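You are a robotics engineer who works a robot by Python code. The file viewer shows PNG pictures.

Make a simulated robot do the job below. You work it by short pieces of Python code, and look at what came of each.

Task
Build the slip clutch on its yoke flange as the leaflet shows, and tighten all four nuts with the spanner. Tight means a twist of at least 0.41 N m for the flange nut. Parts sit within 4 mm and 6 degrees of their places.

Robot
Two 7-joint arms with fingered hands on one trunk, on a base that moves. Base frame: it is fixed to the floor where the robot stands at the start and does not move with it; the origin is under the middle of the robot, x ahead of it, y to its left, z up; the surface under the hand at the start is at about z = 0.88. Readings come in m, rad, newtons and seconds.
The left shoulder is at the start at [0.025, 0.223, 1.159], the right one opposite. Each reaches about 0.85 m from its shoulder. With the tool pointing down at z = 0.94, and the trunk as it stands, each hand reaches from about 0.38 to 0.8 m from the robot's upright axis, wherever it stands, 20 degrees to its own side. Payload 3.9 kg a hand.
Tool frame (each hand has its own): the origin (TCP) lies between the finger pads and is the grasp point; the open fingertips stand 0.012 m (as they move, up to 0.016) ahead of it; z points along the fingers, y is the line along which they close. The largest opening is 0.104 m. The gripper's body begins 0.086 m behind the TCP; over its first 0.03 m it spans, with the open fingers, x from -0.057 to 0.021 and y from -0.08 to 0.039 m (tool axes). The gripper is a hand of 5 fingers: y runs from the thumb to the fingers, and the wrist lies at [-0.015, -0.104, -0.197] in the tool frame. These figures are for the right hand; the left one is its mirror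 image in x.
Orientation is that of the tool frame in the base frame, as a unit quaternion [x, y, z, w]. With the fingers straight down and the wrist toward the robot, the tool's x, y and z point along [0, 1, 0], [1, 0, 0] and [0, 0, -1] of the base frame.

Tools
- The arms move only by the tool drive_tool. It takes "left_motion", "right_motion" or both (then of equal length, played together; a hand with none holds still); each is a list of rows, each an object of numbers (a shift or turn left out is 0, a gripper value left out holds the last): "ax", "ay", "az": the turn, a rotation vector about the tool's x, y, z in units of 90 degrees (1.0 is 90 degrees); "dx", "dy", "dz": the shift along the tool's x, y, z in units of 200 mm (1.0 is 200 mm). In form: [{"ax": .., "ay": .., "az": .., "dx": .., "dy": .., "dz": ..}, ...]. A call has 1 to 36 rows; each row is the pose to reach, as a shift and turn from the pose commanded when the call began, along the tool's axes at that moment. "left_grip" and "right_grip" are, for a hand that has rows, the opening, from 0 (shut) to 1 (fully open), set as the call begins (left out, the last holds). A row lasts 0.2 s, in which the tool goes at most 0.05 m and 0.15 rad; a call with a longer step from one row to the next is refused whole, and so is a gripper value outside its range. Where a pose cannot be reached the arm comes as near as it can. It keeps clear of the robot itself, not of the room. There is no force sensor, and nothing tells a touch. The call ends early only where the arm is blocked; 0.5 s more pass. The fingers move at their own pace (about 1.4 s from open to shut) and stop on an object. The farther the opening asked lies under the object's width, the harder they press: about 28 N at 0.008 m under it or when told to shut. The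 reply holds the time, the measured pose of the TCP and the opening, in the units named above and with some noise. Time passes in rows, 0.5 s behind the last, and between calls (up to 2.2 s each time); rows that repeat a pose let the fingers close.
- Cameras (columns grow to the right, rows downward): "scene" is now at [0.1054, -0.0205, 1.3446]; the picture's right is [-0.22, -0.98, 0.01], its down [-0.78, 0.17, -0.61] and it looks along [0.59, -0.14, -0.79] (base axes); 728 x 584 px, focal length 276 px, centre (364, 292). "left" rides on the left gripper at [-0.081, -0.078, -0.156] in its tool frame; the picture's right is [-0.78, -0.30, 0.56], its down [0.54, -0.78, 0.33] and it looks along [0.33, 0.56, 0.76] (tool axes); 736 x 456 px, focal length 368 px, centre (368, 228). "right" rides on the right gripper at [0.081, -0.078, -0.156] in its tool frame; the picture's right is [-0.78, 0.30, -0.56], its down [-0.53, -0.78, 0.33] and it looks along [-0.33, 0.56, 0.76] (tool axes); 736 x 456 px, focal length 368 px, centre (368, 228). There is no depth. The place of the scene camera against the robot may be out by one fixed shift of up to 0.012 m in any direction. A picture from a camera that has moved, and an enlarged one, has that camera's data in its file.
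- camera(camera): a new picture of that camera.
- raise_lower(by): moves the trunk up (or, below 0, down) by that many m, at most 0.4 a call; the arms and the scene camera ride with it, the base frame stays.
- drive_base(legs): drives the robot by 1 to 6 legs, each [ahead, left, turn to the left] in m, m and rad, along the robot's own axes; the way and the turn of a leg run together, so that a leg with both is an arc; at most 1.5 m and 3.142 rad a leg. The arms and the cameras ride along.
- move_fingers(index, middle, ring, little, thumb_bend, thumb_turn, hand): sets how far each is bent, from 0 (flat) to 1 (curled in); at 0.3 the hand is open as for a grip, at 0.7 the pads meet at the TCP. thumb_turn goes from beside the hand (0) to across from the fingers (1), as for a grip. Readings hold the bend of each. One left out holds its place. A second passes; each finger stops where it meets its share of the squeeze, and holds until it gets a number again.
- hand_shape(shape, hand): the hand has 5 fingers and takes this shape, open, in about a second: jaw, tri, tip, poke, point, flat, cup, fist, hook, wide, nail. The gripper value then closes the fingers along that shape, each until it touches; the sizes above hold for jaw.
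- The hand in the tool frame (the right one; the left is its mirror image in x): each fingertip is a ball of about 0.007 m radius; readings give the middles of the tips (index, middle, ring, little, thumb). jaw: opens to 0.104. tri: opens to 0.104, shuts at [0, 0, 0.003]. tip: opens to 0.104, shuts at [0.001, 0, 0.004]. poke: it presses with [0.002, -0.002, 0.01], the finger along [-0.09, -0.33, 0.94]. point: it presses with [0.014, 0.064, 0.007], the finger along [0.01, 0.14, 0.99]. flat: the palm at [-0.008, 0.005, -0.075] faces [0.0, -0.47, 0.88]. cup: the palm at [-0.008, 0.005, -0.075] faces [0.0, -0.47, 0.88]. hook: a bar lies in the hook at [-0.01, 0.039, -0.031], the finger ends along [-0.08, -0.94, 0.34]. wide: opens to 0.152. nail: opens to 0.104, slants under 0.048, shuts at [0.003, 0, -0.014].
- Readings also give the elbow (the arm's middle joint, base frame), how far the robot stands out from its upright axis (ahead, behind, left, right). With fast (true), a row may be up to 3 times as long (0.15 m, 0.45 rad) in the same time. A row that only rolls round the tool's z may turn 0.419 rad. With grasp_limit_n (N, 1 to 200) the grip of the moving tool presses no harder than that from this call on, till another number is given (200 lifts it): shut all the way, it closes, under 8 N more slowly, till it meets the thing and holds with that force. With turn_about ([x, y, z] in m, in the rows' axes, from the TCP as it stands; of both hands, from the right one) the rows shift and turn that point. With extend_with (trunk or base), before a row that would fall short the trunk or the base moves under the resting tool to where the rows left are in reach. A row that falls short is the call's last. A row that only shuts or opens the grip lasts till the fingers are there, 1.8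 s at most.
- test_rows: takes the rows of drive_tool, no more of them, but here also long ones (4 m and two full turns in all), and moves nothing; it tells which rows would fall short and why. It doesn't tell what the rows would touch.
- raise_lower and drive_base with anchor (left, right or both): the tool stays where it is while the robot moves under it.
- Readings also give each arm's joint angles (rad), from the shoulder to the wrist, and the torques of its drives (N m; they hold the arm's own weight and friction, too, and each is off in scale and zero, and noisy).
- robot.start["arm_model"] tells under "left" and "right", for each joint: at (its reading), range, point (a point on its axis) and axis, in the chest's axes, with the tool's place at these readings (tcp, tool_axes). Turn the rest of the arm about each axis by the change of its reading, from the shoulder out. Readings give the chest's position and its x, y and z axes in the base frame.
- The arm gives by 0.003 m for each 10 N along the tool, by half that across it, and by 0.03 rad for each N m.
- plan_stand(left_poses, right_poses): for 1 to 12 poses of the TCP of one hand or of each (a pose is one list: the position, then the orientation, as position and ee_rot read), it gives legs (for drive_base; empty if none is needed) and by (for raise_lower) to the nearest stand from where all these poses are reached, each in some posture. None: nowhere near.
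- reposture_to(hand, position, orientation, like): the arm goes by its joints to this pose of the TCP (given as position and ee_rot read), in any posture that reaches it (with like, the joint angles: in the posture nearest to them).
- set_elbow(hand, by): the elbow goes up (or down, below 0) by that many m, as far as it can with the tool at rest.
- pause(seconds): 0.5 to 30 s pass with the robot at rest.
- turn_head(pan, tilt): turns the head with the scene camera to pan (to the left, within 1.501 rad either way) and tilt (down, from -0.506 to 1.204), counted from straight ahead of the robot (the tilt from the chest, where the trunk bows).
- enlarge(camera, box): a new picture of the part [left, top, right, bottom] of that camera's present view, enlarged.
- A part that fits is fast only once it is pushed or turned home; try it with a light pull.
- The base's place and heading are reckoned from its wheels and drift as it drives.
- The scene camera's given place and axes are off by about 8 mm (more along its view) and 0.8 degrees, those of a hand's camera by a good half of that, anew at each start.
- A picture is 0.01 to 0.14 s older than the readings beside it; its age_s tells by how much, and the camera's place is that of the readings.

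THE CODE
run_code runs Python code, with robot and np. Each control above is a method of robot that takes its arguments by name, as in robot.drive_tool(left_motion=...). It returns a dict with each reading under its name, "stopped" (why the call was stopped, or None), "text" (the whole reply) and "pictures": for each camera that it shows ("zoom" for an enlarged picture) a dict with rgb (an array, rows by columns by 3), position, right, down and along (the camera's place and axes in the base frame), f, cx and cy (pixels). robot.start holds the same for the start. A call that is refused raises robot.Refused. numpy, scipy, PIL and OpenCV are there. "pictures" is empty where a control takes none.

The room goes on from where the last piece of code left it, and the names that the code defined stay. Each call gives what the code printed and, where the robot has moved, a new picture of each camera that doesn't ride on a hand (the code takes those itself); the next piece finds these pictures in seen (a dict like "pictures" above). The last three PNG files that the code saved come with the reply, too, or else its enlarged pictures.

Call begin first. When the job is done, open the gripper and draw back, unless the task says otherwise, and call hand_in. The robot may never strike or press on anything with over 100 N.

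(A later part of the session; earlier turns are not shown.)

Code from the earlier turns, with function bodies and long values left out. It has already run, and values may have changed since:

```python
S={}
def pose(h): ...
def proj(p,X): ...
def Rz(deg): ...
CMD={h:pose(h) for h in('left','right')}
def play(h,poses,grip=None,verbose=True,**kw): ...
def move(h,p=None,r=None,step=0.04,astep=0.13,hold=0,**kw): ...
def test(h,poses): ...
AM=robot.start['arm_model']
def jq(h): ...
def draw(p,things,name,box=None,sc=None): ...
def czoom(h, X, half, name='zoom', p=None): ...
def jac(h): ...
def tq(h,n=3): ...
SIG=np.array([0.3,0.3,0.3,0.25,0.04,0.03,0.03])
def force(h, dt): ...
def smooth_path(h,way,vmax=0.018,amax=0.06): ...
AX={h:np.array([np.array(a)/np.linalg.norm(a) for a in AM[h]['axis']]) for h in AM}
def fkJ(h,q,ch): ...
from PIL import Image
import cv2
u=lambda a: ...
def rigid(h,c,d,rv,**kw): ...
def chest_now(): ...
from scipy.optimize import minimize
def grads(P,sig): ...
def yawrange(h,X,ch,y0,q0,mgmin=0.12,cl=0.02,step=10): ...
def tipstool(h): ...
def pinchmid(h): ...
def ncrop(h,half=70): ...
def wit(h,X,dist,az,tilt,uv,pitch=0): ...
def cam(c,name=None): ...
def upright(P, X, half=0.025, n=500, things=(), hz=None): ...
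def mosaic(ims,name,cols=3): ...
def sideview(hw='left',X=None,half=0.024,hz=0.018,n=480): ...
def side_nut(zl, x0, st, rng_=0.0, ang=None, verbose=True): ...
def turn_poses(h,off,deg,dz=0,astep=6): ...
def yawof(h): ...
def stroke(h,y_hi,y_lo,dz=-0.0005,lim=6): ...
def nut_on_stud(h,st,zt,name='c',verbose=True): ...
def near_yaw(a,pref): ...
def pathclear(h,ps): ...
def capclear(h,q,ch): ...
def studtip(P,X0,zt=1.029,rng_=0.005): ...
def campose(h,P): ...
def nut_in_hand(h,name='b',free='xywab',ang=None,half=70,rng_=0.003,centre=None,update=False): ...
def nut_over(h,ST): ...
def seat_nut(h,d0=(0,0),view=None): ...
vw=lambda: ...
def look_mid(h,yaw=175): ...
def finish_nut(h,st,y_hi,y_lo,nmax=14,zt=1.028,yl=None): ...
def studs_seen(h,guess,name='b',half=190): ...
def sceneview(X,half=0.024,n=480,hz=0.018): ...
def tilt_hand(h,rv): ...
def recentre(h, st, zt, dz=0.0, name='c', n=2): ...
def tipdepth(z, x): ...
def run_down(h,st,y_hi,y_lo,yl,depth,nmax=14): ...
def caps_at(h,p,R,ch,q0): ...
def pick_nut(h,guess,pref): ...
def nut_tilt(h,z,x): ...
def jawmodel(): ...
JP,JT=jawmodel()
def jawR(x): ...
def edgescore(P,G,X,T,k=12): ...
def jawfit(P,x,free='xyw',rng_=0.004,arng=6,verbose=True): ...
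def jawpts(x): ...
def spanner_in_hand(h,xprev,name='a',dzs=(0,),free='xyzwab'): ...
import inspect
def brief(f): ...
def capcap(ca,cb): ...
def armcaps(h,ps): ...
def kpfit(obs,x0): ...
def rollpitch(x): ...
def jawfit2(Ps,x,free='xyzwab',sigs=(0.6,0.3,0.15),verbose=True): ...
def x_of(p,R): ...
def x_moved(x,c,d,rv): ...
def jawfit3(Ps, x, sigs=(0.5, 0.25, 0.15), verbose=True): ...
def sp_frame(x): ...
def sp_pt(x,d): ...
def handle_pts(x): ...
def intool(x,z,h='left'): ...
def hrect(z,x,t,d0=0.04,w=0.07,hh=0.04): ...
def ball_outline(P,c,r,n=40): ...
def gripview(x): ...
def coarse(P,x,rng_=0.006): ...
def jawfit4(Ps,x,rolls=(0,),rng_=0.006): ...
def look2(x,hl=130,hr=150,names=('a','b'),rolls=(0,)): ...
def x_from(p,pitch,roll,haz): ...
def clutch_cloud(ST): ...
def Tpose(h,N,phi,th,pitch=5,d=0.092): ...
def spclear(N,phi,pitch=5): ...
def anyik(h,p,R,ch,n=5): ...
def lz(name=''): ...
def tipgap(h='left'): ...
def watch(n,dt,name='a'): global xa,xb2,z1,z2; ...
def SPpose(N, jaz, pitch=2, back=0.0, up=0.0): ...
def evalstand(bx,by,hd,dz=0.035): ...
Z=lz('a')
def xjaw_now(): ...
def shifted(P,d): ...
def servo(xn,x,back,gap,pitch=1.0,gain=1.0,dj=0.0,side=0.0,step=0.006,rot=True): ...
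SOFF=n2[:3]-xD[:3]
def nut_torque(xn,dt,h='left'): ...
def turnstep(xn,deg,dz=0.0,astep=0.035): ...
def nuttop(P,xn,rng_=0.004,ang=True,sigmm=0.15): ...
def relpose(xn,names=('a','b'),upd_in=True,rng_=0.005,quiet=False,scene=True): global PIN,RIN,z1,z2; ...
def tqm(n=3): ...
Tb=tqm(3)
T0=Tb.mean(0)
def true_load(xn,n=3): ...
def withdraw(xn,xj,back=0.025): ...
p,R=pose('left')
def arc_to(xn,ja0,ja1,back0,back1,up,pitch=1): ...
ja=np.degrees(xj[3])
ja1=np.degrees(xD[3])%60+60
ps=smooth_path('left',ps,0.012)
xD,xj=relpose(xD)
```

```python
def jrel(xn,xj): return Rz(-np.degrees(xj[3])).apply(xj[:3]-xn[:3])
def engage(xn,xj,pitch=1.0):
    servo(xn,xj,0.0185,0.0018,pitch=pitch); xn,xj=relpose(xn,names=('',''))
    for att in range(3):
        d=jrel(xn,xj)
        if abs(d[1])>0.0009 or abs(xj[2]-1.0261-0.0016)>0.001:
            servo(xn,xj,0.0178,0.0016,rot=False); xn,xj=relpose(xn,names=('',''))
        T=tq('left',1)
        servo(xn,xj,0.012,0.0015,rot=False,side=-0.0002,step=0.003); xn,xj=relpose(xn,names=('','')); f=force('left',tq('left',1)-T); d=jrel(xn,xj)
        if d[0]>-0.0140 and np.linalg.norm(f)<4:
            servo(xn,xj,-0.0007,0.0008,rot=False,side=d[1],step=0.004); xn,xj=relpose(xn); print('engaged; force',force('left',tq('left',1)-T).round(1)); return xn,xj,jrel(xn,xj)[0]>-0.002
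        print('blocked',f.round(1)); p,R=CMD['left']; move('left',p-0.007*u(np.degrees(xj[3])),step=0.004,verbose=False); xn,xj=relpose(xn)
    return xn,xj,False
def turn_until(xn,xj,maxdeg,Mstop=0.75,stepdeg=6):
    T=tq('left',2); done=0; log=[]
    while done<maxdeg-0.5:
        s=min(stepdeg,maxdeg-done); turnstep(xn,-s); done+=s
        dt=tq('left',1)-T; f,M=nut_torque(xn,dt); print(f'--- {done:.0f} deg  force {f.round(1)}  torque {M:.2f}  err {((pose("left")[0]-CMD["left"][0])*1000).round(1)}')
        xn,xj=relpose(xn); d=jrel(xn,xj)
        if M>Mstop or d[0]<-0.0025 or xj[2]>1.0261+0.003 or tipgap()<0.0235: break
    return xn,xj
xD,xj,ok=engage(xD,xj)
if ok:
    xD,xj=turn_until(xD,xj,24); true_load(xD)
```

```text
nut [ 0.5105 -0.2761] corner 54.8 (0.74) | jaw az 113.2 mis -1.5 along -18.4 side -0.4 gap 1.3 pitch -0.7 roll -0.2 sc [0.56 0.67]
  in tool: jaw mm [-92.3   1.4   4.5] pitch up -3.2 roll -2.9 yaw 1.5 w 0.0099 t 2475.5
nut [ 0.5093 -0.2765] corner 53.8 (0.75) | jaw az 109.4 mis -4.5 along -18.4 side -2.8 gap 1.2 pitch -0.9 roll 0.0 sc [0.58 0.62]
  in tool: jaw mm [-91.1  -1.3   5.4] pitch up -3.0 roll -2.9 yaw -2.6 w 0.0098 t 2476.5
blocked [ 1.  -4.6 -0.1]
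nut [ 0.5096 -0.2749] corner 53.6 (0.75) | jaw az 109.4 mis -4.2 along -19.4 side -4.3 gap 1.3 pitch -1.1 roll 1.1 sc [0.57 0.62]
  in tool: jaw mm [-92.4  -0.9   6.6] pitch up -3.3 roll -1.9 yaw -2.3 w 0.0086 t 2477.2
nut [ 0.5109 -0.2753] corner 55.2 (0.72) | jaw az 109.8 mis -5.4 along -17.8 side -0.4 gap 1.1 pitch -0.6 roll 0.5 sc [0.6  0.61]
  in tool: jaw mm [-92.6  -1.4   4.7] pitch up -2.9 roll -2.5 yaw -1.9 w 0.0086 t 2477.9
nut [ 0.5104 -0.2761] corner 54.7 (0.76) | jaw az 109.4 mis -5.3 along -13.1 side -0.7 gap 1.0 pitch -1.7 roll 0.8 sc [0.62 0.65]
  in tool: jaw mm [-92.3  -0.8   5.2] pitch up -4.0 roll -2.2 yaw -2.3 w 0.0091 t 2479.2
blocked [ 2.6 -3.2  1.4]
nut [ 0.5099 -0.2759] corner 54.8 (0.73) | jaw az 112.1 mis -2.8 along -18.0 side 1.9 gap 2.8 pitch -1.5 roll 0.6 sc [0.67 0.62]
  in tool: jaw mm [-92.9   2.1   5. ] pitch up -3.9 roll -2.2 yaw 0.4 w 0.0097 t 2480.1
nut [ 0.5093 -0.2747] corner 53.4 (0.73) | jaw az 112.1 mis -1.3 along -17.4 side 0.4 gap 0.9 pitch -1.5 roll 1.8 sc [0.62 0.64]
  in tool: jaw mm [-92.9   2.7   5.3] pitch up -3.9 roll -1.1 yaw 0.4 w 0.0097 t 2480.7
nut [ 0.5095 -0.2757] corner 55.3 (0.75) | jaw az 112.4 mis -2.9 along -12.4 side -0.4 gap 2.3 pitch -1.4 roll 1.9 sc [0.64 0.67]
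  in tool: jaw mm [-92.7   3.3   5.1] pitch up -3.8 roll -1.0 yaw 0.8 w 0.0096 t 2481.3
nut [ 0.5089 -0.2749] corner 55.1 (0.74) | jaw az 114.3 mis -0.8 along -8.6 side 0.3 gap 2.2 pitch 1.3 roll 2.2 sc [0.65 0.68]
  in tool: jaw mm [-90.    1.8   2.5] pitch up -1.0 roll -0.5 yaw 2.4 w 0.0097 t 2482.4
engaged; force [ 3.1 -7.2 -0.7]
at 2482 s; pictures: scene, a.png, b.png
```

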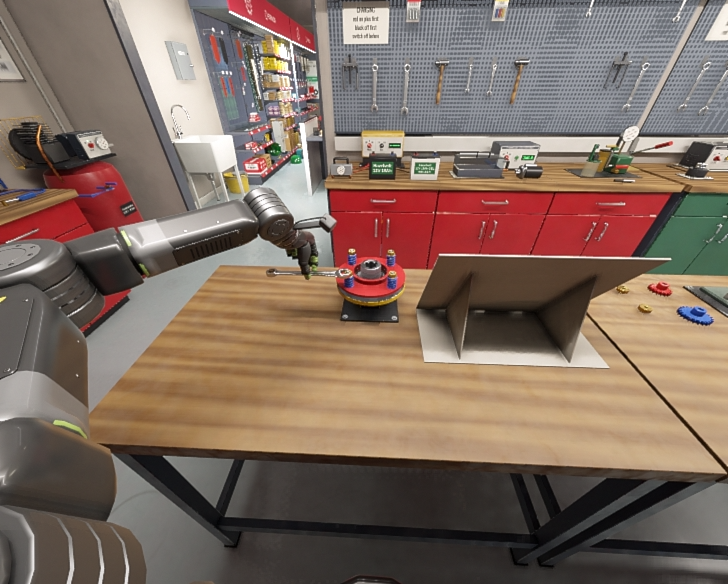

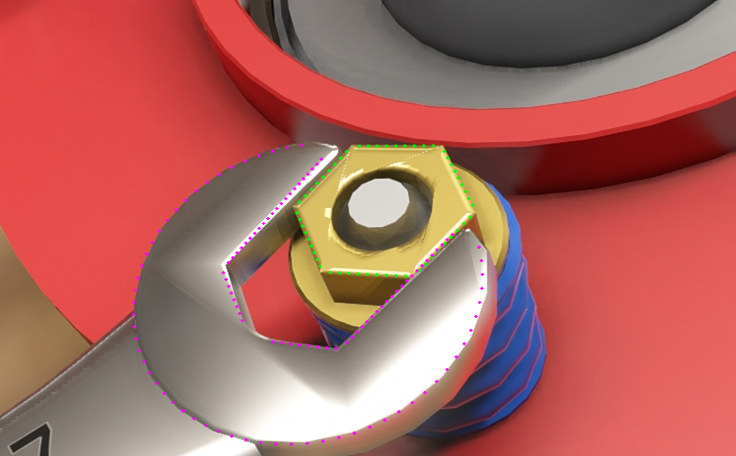

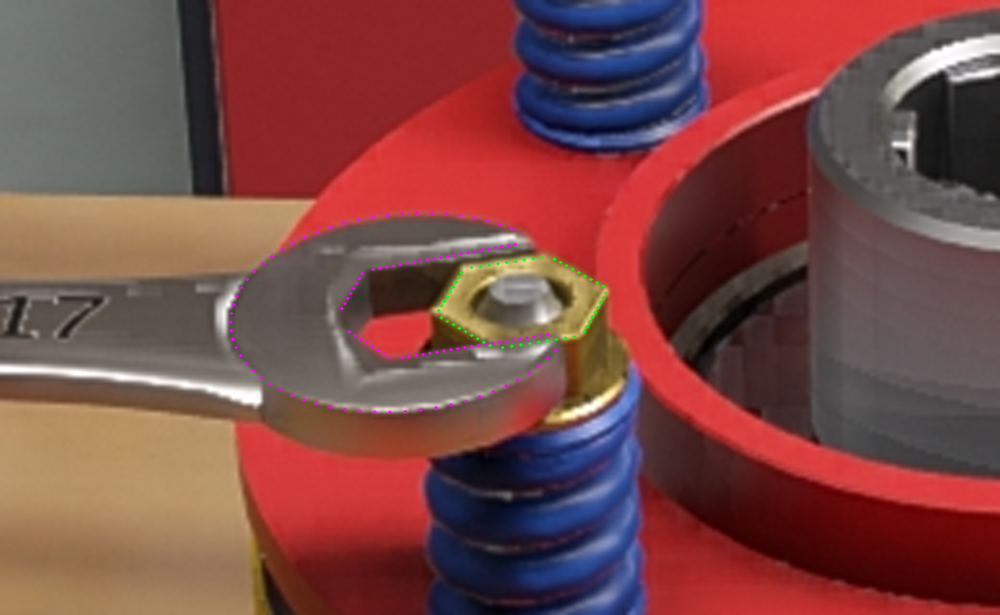

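```python
Tj=tq('left',1)
p,R=CMD['left']; move('left',p-0.007*u(114),step=0.004)
print(force('left',tq('left',1)-Tj).round(1))
xD,xj=relpose(xD); print((tipstool('left')[[0,1,4]]*1000).round(1))
z=czoom('left',xD[:3],62,'c')
```

```text
left at [ 0.5239 -0.3712  1.0283] err mm [0.1 0.3 0.7] deg [ 0.  -0.   0.4] w 0.0097 t 2483.1
[-3.4  4.8 -1.3]
nut [ 0.5085 -0.2741] corner 55.2 (0.74) | jaw az 114.4 mis -0.7 along -8.4 side 0.4 gap 2.0 pitch 1.4 roll 2.3 sc [0.65 0.69]
  in tool: jaw mm [-90.7   2.8   3.7] pitch up -1.1 roll -0.4 yaw 2.7 w 0.0097 t 2483.1
[[ -8.4  10.7   4.4]
 [  9.6  10.8   3.1]
 [ -0.1 -14.9   2.7]]
at 2483 s; pictures: scene, a.png, b.png, c.png
```

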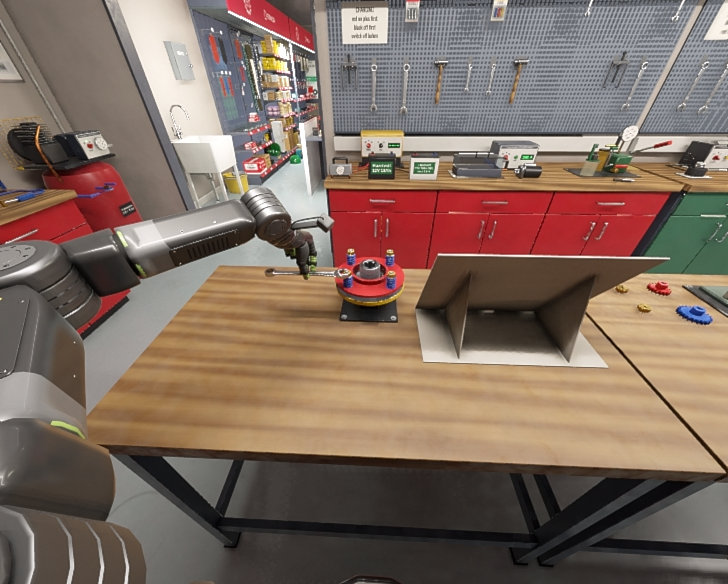

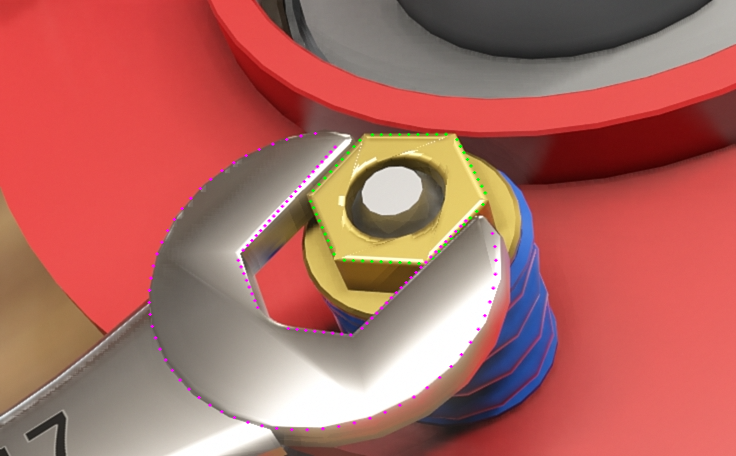

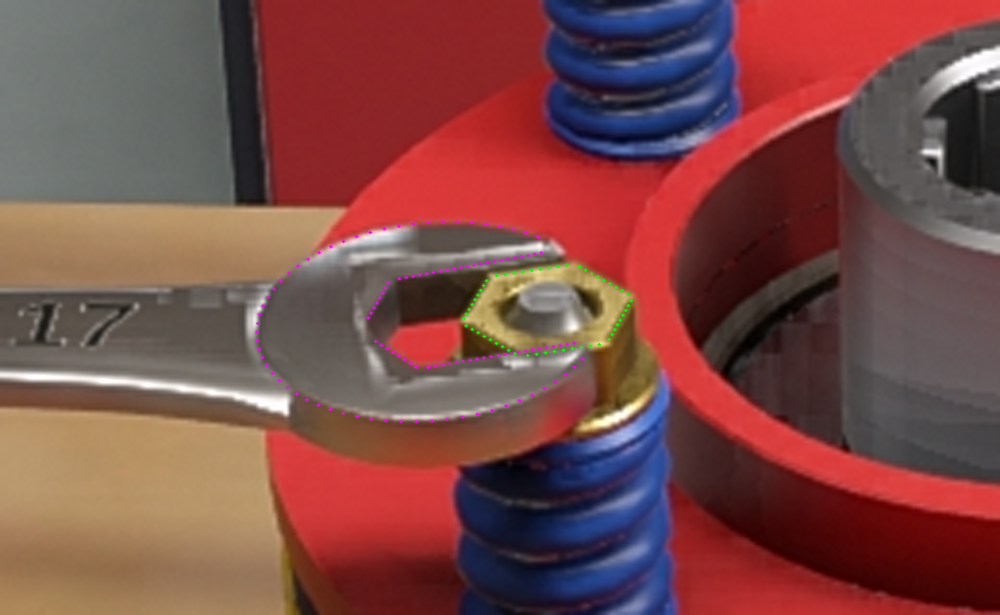

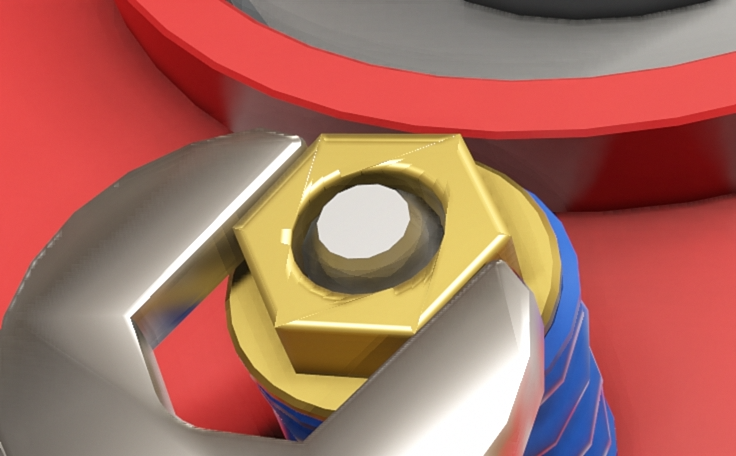

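```python
Tj=tq('left',2)
def wiggle_in(xn,xj,n=4,push=0.0025,amp=1.5):
    for k in range(n):
        d=jrel(xn,xj)
        if d[0]>-0.0008: break
        ja=np.degrees(xj[3]); err=(CMD['left'][0]-pose('left')[0])@u(ja); s=min(push,0.0008-d[0])-max(0,err)*0.8
        p,R=CMD['left']; p=p+s*u(ja); ps=[]
        for a in (-amp,-amp,0,amp,amp,0): Rr=Rz(a); ps.append((Rr.apply(p-xn[:3])+xn[:3],Rr*R))
        play('left',ps,verbose=False); xn,xj=relpose(xn); print('   force',force('left',tq('left',1)-Tj).round(1),'err',((pose('left')[0]-CMD['left'][0])*1000).round(1))
    return xn,xj
xD,xj=wiggle_in(xD,xj,2)
```

```text
nut [ 0.509  -0.2757] corner 55.5 (0.77) | jaw az 113.0 mis -2.5 along -3.2 side -0.6 gap 1.2 pitch 1.3 roll 1.9 sc [0.63 0.66]
  in tool: jaw mm [-91.8   3.7   4.8] pitch up -0.9 roll -0.8 yaw 1.7 w 0.0097 t 2485.2
   force [-0.2  3.9  0.3] err [-0.8  1.2  0.4]
nut [ 0.5094 -0.2756] corner 55.5 (0.77) | jaw az 113.0 mis -2.6 along -1.7 side -0.6 gap 1.2 pitch 1.3 roll 1.8 sc [0.65 0.67]
  in tool: jaw mm [-91.6   4.3   4.9] pitch up -0.9 roll -0.9 yaw 1.7 w 0.0097 t 2487.2
   force [0.  4.3 0.3] err [ 0.7  0.2 -0.5]
at 2487 s; pictures: scene, a.png, b.png
```

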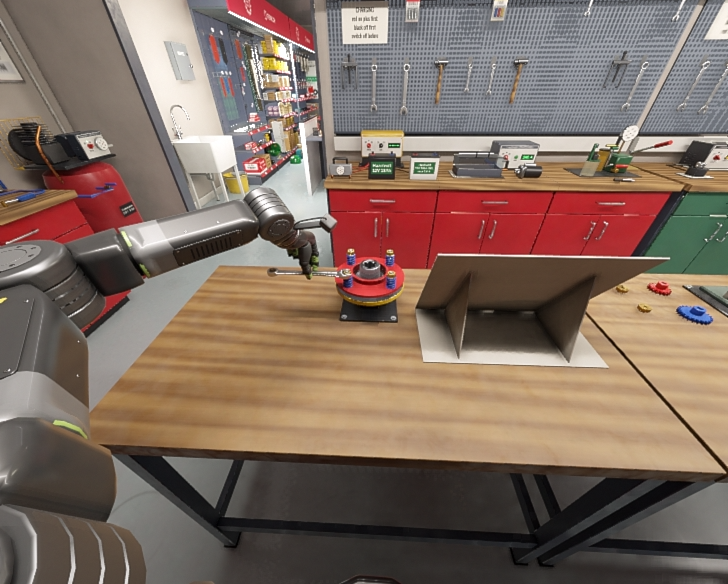

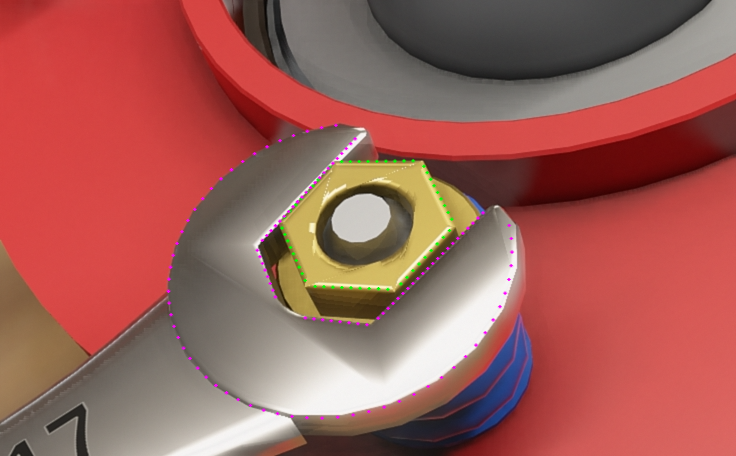

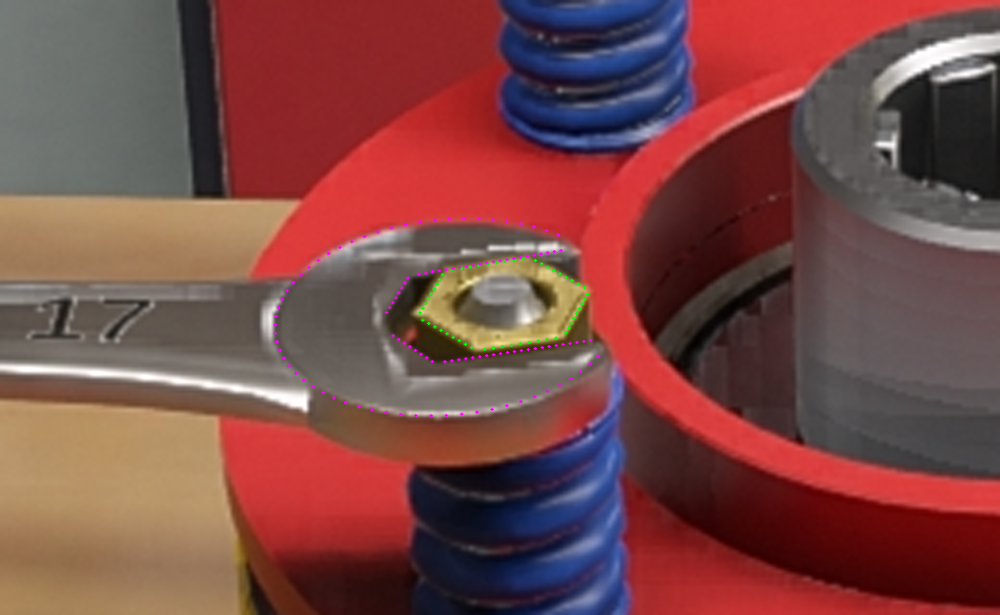

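```python
Z2=lz('a'); g=[cv2.cvtColor(z['rgb'],cv2.COLOR_RGB2GRAY) for z in (Z,Z2)]
Image.fromarray(np.dstack([g[0],g[1],g[1]])).resize((1104,684),Image.BICUBIC).save('b.png'); print((tipstool('left')[[0,1,4]]*1000).round(1))
zs=czoom('scene',pose('left')[0]+SOFF,61,''); uu=proj(zs,pose('left')[0]+SOFF); draw(zs,[],'c',box=[uu[0]-150,uu[1]-90,uu[0]+150,uu[1]+90]);
```

```text
[[ -7.8  11.4   3.9]
 [  9.6  10.8   3.1]
 [ -1.5 -15.8   3.5]]
at 2487 s; pictures: a.png, b.png, c.png
```

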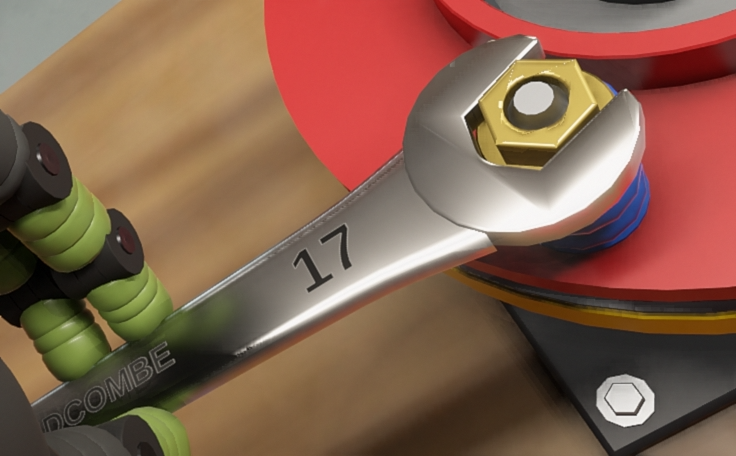

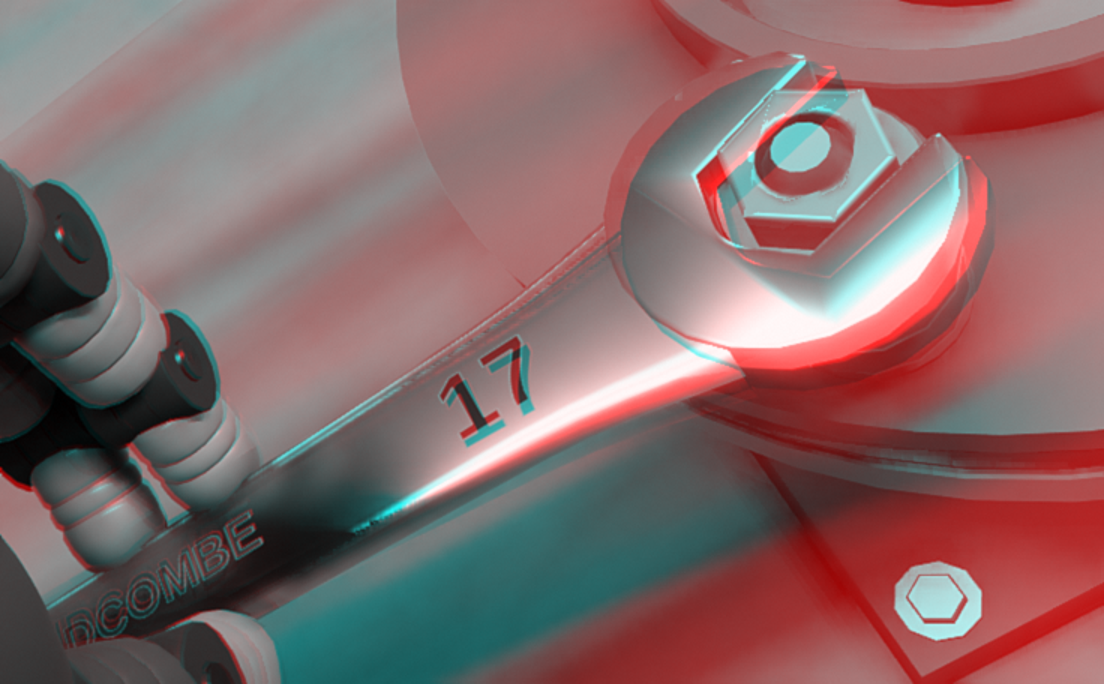

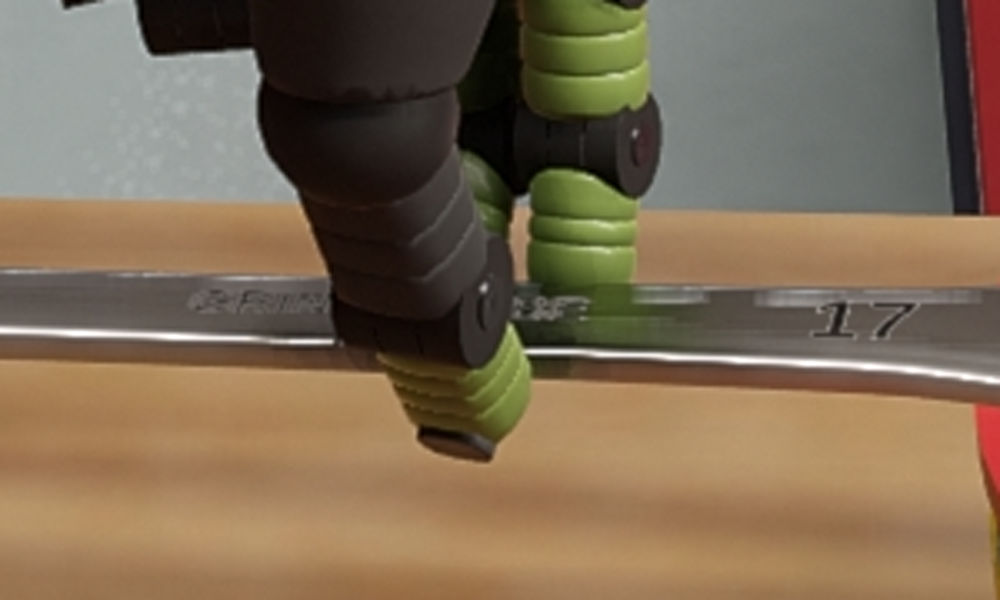

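```python
xD,xj=wiggle_in(xD,xj,1,amp=1.0)
xD,xj=turn_until(xD,xj,24,Mstop=0.7); true_load(xD)
```

```text
nut [ 0.5099 -0.2759] corner 53.7 (0.78) | jaw az 113.3 mis -0.5 along -1.4 side -0.8 gap 1.6 pitch 1.7 roll 0.3 sc [0.7  0.65]
  in tool: jaw mm [-91.2   2.9   3.1] pitch up -0.8 roll -2.4 yaw 1.8 w 0.0097 t 2488.8
   force [-1.8  1.9 -1.1] err [ 1.5 -1.6 -0.5]
--- 6 deg  force [ 4.8 -0.7  0.9]  torque 0.43  err [ 1.9 -0.6 -1. ]
nut [ 0.5102 -0.2748] corner 51.0 (0.76) | jaw az 108.1 mis -2.9 along -1.7 side -0.8 gap 1.6 pitch 2.0 roll 1.2 sc [0.65 0.65]
  in tool: jaw mm [-90.7   4.6   4.1] pitch up -0.2 roll -1.6 yaw 2.6 w 0.0097 t 2490.3
--- 12 deg  force [ 2.5 -0.7 -1.5]  torque 0.23  err [ 2.1 -1.  -0.9]
nut [ 0.5093 -0.2761] corner 43.3 (0.77) | jaw az 102.7 mis -0.6 along -1.3 side -0.7 gap 1.3 pitch 1.8 roll 1.0 sc [0.66 0.66]
  in tool: jaw mm [-90.9   4.1   3.6] pitch up -0.8 roll -1.4 yaw 3.1 w 0.0097 t 2491.4
--- 18 deg  force [ 3.2 -1.4 -1.2]  torque 0.30  err [ 1.1 -1.4 -1. ]
nut [ 0.5103 -0.2758] corner 39.0 (0.78) | jaw az 96.8 mis -2.1 along -1.5 side -0.8 gap 1.6 pitch 1.4 roll 0.7 sc [0.67 0.64]
  in tool: jaw mm [-91.1   4.9   3.8] pitch up -1.0 roll -1.6 yaw 3.6 w 0.0098 t 2492.6
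--- 24 deg  force [ 3.1 -2.6 -1.8]  torque 0.34  err [ 2.6 -1.6  0.4]
nut [ 0.5092 -0.2761] corner 32.8 (0.76) | jaw az 91.3 mis -1.6 along -1.4 side -0.7 gap 1.4 pitch 1.2 roll 0.6 sc [0.67 0.63]
  in tool: jaw mm [-91.    4.8   3.2] pitch up -1.2 roll -2.2 yaw 3.9 w 0.0098 t 2493.5
TRUE LOAD force [ 5.9 -2.3 -0. ] torque 0.57 | tangential only 6.5 N x 0.090 = 0.58 N m   dt [ 1.08 -1.6   0.88 -0.28 -0.1   1.2   0.04]
at 2496 s; pictures: scene, a.png, b.png
```

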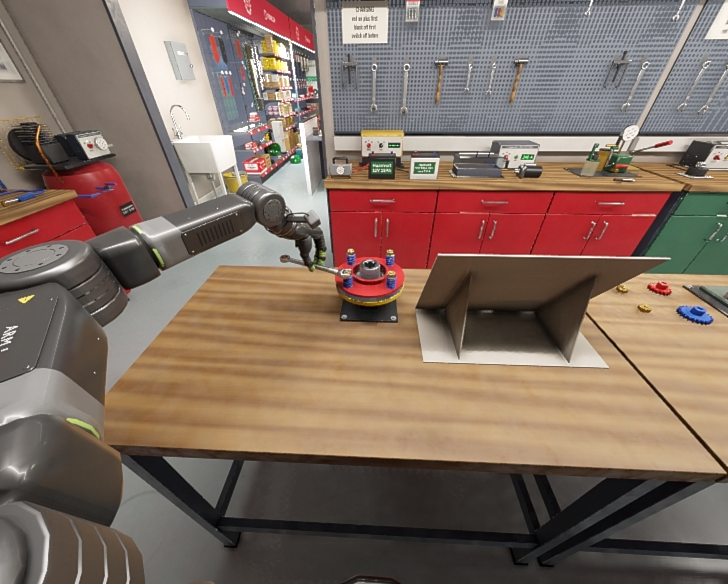

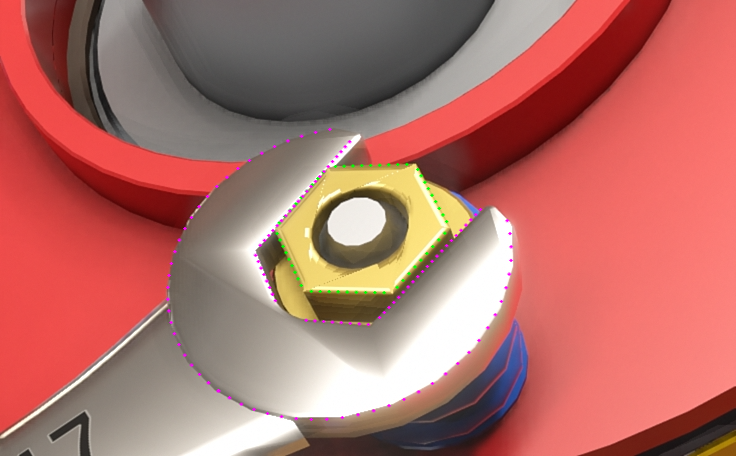

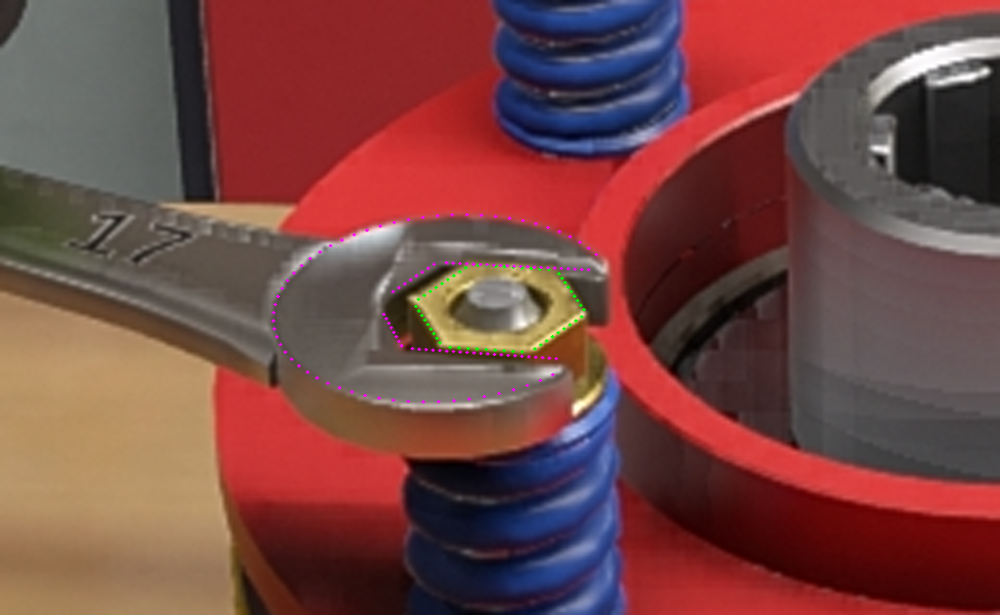

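```python
xD,xj=relpose(xD,names=('',''))
xD,xj=wiggle_in(xD,xj,1,amp=1.0)
xD,xj=turn_until(xD,xj,27,Mstop=0.95,stepdeg=9); true_load(xD); xD,xj=relpose(xD)
```

```text
nut [ 0.5097 -0.2743] corner 34.0 (0.72) | jaw az 92.5 mis -1.5 along -1.4 side -0.6 gap 1.4 pitch 1.2 roll -0.1 sc [0.7  0.64]
  in tool: jaw mm [-90.9   2.2   3.4] pitch up -1.3 roll -2.9 yaw 1.2 w 0.0093 t 2495.7
nut [ 0.51   -0.2764] corner 33.4 (0.77) | jaw az 90.5 mis -2.9 along 0.6 side -0.7 gap 1.5 pitch 1.7 roll -0.3 sc [0.67 0.64]
  in tool: jaw mm [-91.4   2.2   3. ] pitch up -0.6 roll -3.4 yaw -0.8 w 0.0092 t 2497.4
   force [-3.4 -0.3 -2.3] err [-0.  -1.6 -0.9]
--- 9 deg  force [ 3.9 -1.5 -1.2]  torque 0.37  err [ 2.4 -3.1 -1.3]
nut [ 0.5098 -0.2744] corner 28.5 (0.77) | jaw az 86.2 mis -2.3 along 0.4 side -0.6 gap 1.3 pitch 2.4 roll 1.2 sc [0.67 0.63]
  in tool: jaw mm [-91.4   6.    3.9] pitch up 0.0 roll -1.4 yaw 3.8 w 0.0084 t 2499.3
--- 18 deg  force [ 4.5 -2.6 -1.6]  torque 0.47  err [ 2.9 -2.6 -2. ]
nut [ 0.5099 -0.2738] corner 20.4 (0.77) | jaw az 75.2 mis -5.2 along 0.2 side -0.7 gap 1.4 pitch 2.6 roll 1.2 sc [0.68 0.62]
  in tool: jaw mm [-91.5   5.9   3.6] pitch up 0.2 roll -1.3 yaw 1.6 w 0.0085 t 2500.8
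--- 27 deg  force [ 0.5 -1.8 -4.3]  torque 0.14  err [ 3.  -2.8 -1.2]
nut [ 0.5098 -0.2755] corner 11.5 (0.77) | jaw az 66.4 mis -5.1 along 0.6 side -0.3 gap 0.5 pitch 0.6 roll 1.7 sc [0.71 0.65]
  in tool: jaw mm [-91.5   5.3   3.4] pitch up -1.8 roll -0.9 yaw 1.7 w 0.0086 t 2502.2
TRUE LOAD force [ 3.6 -2.8  0.1] torque 0.41 | tangential only 4.5 N x 0.089 = 0.40 N m   dt [ 1.06 -2.47  0.37  0.3   0.35  0.79 -0.06]
nut [ 0.51   -0.2754] corner 9.3 (0.78) | jaw az 67.9 mis -1.4 along 0.7 side -0.3 gap 0.6 pitch 0.4 roll 0.4 sc [0.7  0.67]
  in tool: jaw mm [-91.5   2.7   4.3] pitch up -2.1 roll -2.4 yaw -0.8 w 0.0086 t 2505.0
at 2505 s; pictures: scene, a.png, b.png
```

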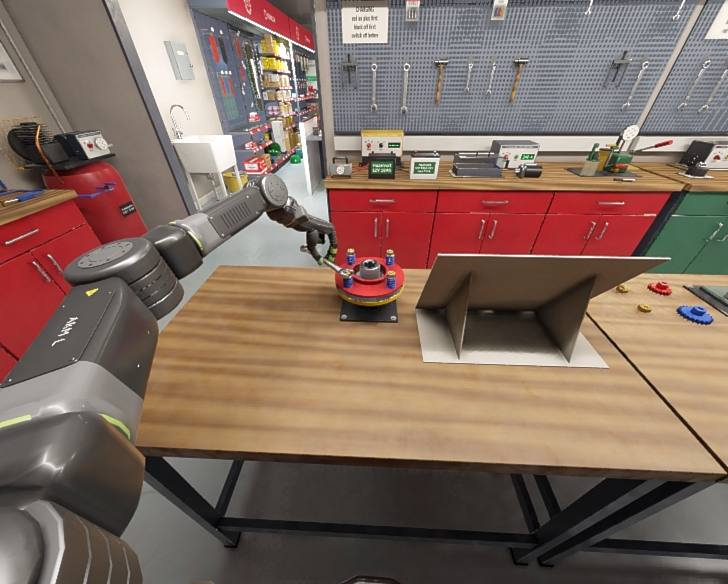

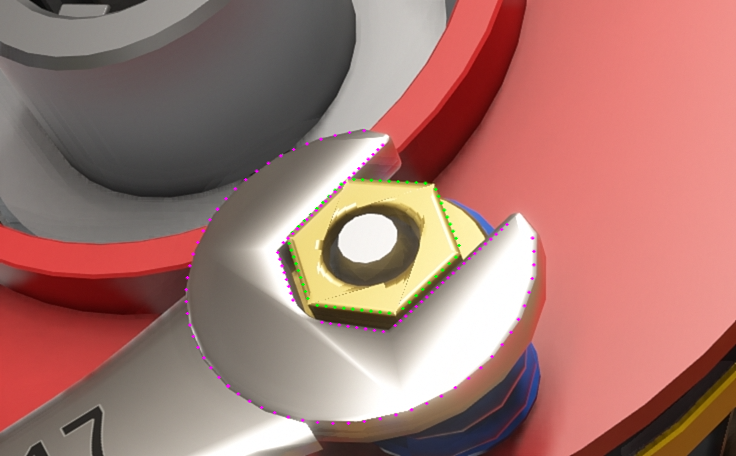

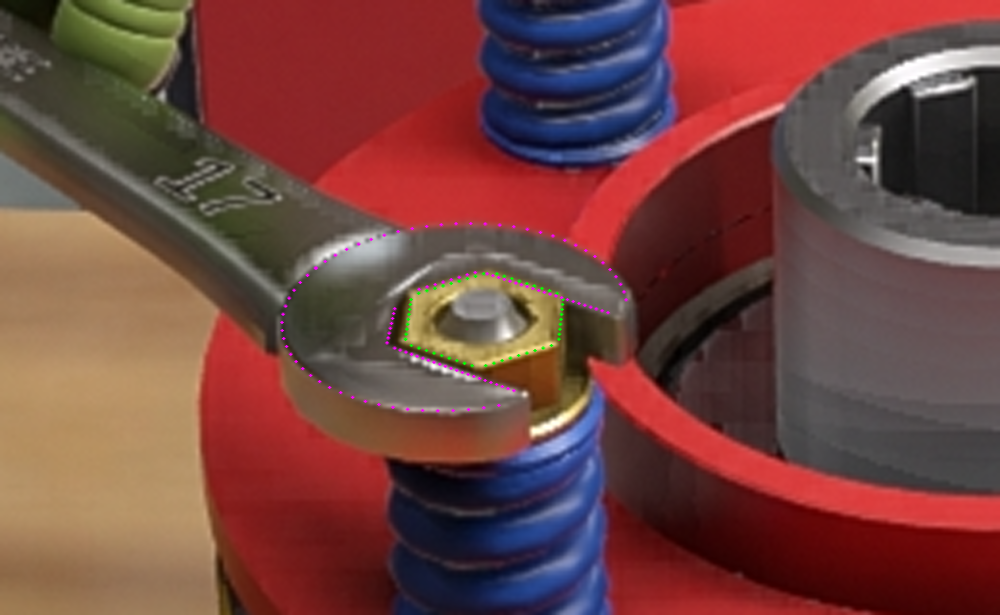

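```python
LOG=[]
_qprev=[jq('left').copy()]
def sample(tag='free'):
    q=jq('left').copy(); s=dict(q=q,tau=np.array(S['left_joint torques']),ch=chest_now(),dq=q-_qprev[0],tag=tag,p=pose('left')[0].copy(),t=S['t']); _qprev[0]=q; LOG.append(s); return s
ja=np.degrees(xj[3]); p,R=CMD['left']
print(test('left',[(p-0.018*u(ja),R)]).split('\n')[0])
play('left',smooth_path('left',[(p-0.018*u(ja)+[0,0,0.001],R)],0.006)); sample()
xD,xj=relpose(xD)
```

```text
every row is in reach
left at [ 0.4496 -0.3646  1.0295] err mm [ 0.1 -0.5  0.9] deg [ 0.1 -0.1  0.1] w 0.0086 t 2506.0
nut [ 0.5096 -0.2759] corner 10.3 (0.75) | jaw az 67.5 mis -2.8 along -16.7 side -0.7 gap 1.4 pitch -0.6 roll 0.3 sc [0.64 0.63]
  in tool: jaw mm [-91.7   2.9   6.4] pitch up -3.0 roll -2.6 yaw -1.1 w 0.0086 t 2506.0
at 2506 s; pictures: scene, a.png, b.png
```

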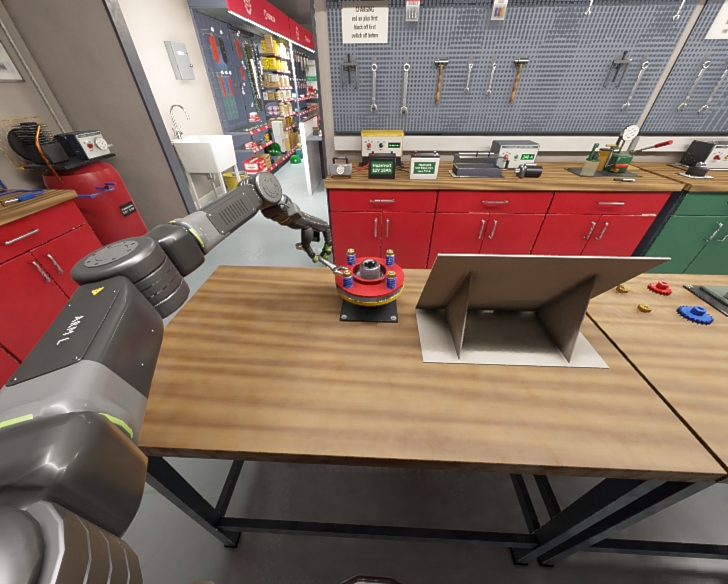

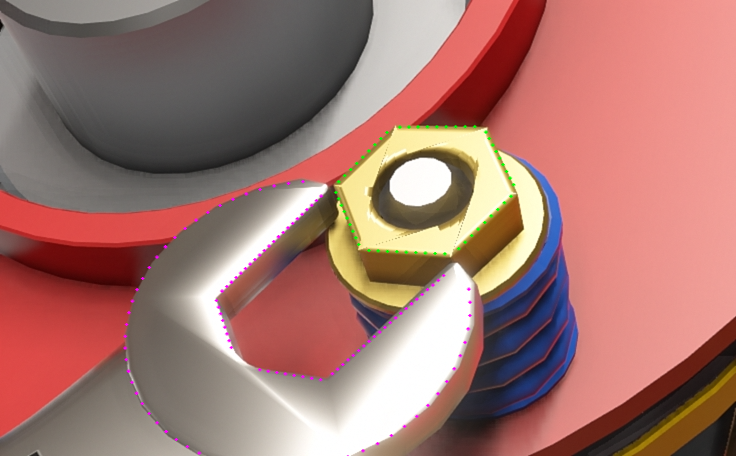

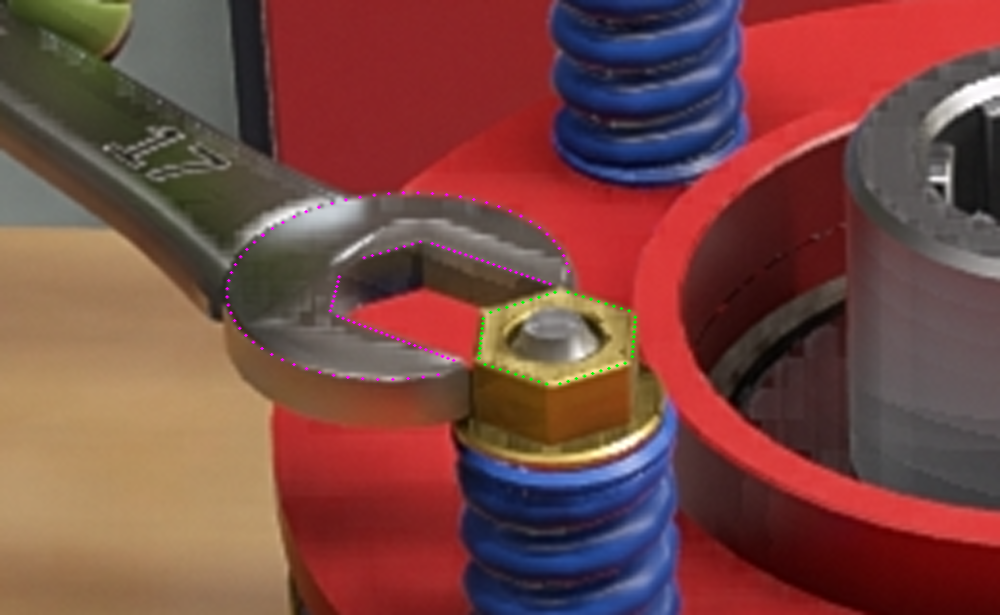

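```python
move('left',CMD['left'][0]+[0,0,0.016],step=0.005,verbose=False); sample()
for ja in [70,80,90,100,110,120,130,138,130,122,114,106,98,90,82,74,66,78,92,106,120,130]:
    move('left',*SPpose(xD,ja,1,0.0,0.017),step=0.012,astep=0.07,verbose=False); sample()
def linkR(q,ch):
    m=AM['left']; R=np.eye(3); Rs=[]; A=[]
    for i in range(7):
        A.append(ch[1]@R@AX['left'][i]); R=R@cv2.Rodrigues(AX['left'][i]*(q[i]-m['at'][i]))[0]; Rs.append(ch[1]@R)
    return Rs,A
def feats(s,i):
    Rs,A=linkR(s['q'],s['ch']); v=np.cross([0,0,1.0],A[i])
    return np.r_[1.0,np.tanh(s['dq'][i]/0.004),np.concatenate([Rs[k].T@v for k in range(i,7)])]
def fitgrav():
    global GW
    F=[s for s in LOG if s['tag']=='free']; GW=[]; rms=[]; fr=[]
    for i in range(7):
        X=np.array([feats(s,i) for s in F]); y=np.array([s['tau'][i] for s in F]); pri=np.r_[3,0.3,np.full(X.shape[1]-2,[8,8,8,5,1.5,1.5,1.0][i])]
        H=np.linalg.inv(X.T@X/SIG[i]**2+np.diag(1/pri**2)); w=H@X.T@y/SIG[i]**2; GW.append((w,H)); hat=np.einsum('ij,jk,ik->i',X,H,X)/SIG[i]**2
        rms.append(np.sqrt(np.mean(((y-X@w)/(1-np.minimum(hat,0.9)))**2))); fr.append(w[1])
    print(len(F),'samples; leave-one-out rms',np.round(rms,3),'friction',np.round(fr,3))
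fitgrav(); print(tipgap())
```

```text
24 samples; leave-one-out rms [0.457 0.348 0.162 0.207 0.076 0.073 0.032] friction [ 0.123  0.064  0.057 -0.118 -0.037  0.029 -0.025]
0.026149999999999958
at 2529 s; pictures: scene
```

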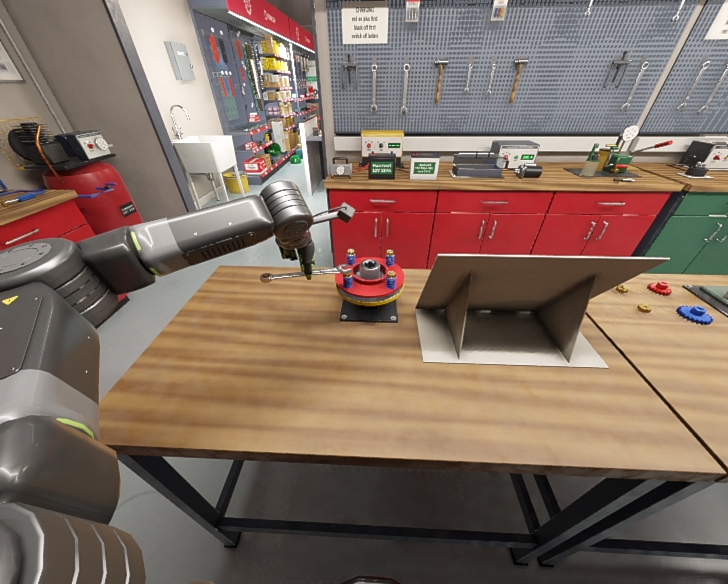

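```python
SG=np.array([0.45,0.35,0.2,0.22,0.075,0.075,0.035])
def load(xn,s=None,show=True):
    s=s or sample('load'); X=[feats(s,i) for i in range(7)]; r=s['tau']-np.array([X[i]@GW[i][0] for i in range(7)]); sg=np.sqrt(SG**2+np.array([X[i]@GW[i][1]@X[i] for i in range(7)]))
    J=fkJ('left',s['q'],s['ch'])[2]; A=-np.c_[J[:3].T,J[5]]/sg[:,None]; pri=np.diag([0.02,0.02,1/0.7,1/0.06])
    H=np.linalg.inv(A.T@A+pri**2); w=H@A.T@(r/sg); rr=s['p']-xn[:3]; g=np.array([-rr[1],rr[0],0,1]); M=g@w; e=np.sqrt(g@H@g); rad=w[:2]@rr[:2]/np.linalg.norm(rr[:2])
    if show: print(f'   LOAD {M:.2f} +-{e:.2f} N m  (radial {rad:.1f} N, fz {w[2]:.1f}, grip moment {w[3]:.2f})')
    return M,rad
GT=np.array([-0.002,-0.0005])
def jawfit5(Ps,x,sigs=(0.4,0.2)):
    x=np.array(x,float); sc=np.array([5e-4,5e-4,7e-4,0.02,0.03,0.03]); pc,Rc=campose('left',Ps[0]); Ri=Rc.inv().as_matrix()
    def pen(y):
        a,b,n=sp_frame(y); o=Ri@(y[:3]-0.0045*b-pc); at_=Ri@a; g=o-at_*o[0]/at_[0]; return 0.006*(((g[1:]-GT)/0.001)**2).sum()
    for sg in sigs:
        Gs=[grads(P,max(1,sg*np.linalg.norm(proj(P,x[:3]+0.001*np.array(P['right']))-proj(P,x[:3])))) for P in Ps]
        def f(v):
            y=x+v*sc; X=jawpts(y); T=jawR(y).apply(JT); return -np.mean([edgescore(P,G,X,T) for P,G in zip(Ps,Gs)])+pen(y)
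        s=minimize(f,np.zeros(6),method='Nelder-Mead',options=dict(initial_simplex=np.vstack([np.zeros(6),np.eye(6)]),xatol=0.03,fatol=2e-5)); x=x+s.x*sc
    return x
src=inspect.getsource(relpose).replace("x=jawfit2([z1,z2],np.r_[X,xj[3:]],'xyzw',sigs=(0.4,0.2),verbose=False); x=jawfit2([z1,z2],x,'xyzwab',sigs=(0.2,),verbose=False)","x=jawfit5([z1,z2],np.r_[X,xj[3:]])")
assert 'jawfit5' in src; RELSRC=src; exec(src)
def servo(xn,x,back,gap,pitch=0.5,gain=1.0,dj=-1.3,side=-0.0004,step=0.006,rot=True,roll=1.0):
    ja=np.degrees(x[3]); ja-=(ja-np.degrees(xn[3])+30)%60-30; ja+=dj
    xt=x_from(np.r_[xn[:2],xn[2]-0.0015+gap]-back*u(ja)+side*u(ja+90),-pitch,roll,ja-16.2)
    rv=(jawR(xt)*jawR(x).inv()).as_rotvec()*(gain if rot else 0); d=(xt[:3]-x[:3])*gain
    return rigid('left',x[:3],d,rv,step=step,astep=0.04,verbose=False)
ja=np.degrees(xD[3])%60+120
play('left',smooth_path('left',[SPpose(xD,ja-1.3,0.5,0.026,0.017),SPpose(xD,ja-1.3,0.5,0.026,0.0015)],0.01),verbose=False); s=sample(); load(xD,s)
xD,xj=relpose(xD)
```

```text
LOAD 0.02 +-0.07 N m  (radial -0.2 N, fz -0.2, grip moment 0.04)
nut [ 0.5108 -0.2745] corner 8.5 (0.70) | jaw az 127.8 mis -0.8 along -29.7 side -3.5 gap 0.9 pitch -1.2 roll 1.4 sc [0.39 0.67]
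  in tool: jaw mm [-91.2  -1.6   5.6] pitch up -3.5 roll -1.2 yaw -2.4 w 0.0102 t 2530.6
at 2531 s; pictures: scene, a.png, b.png
```

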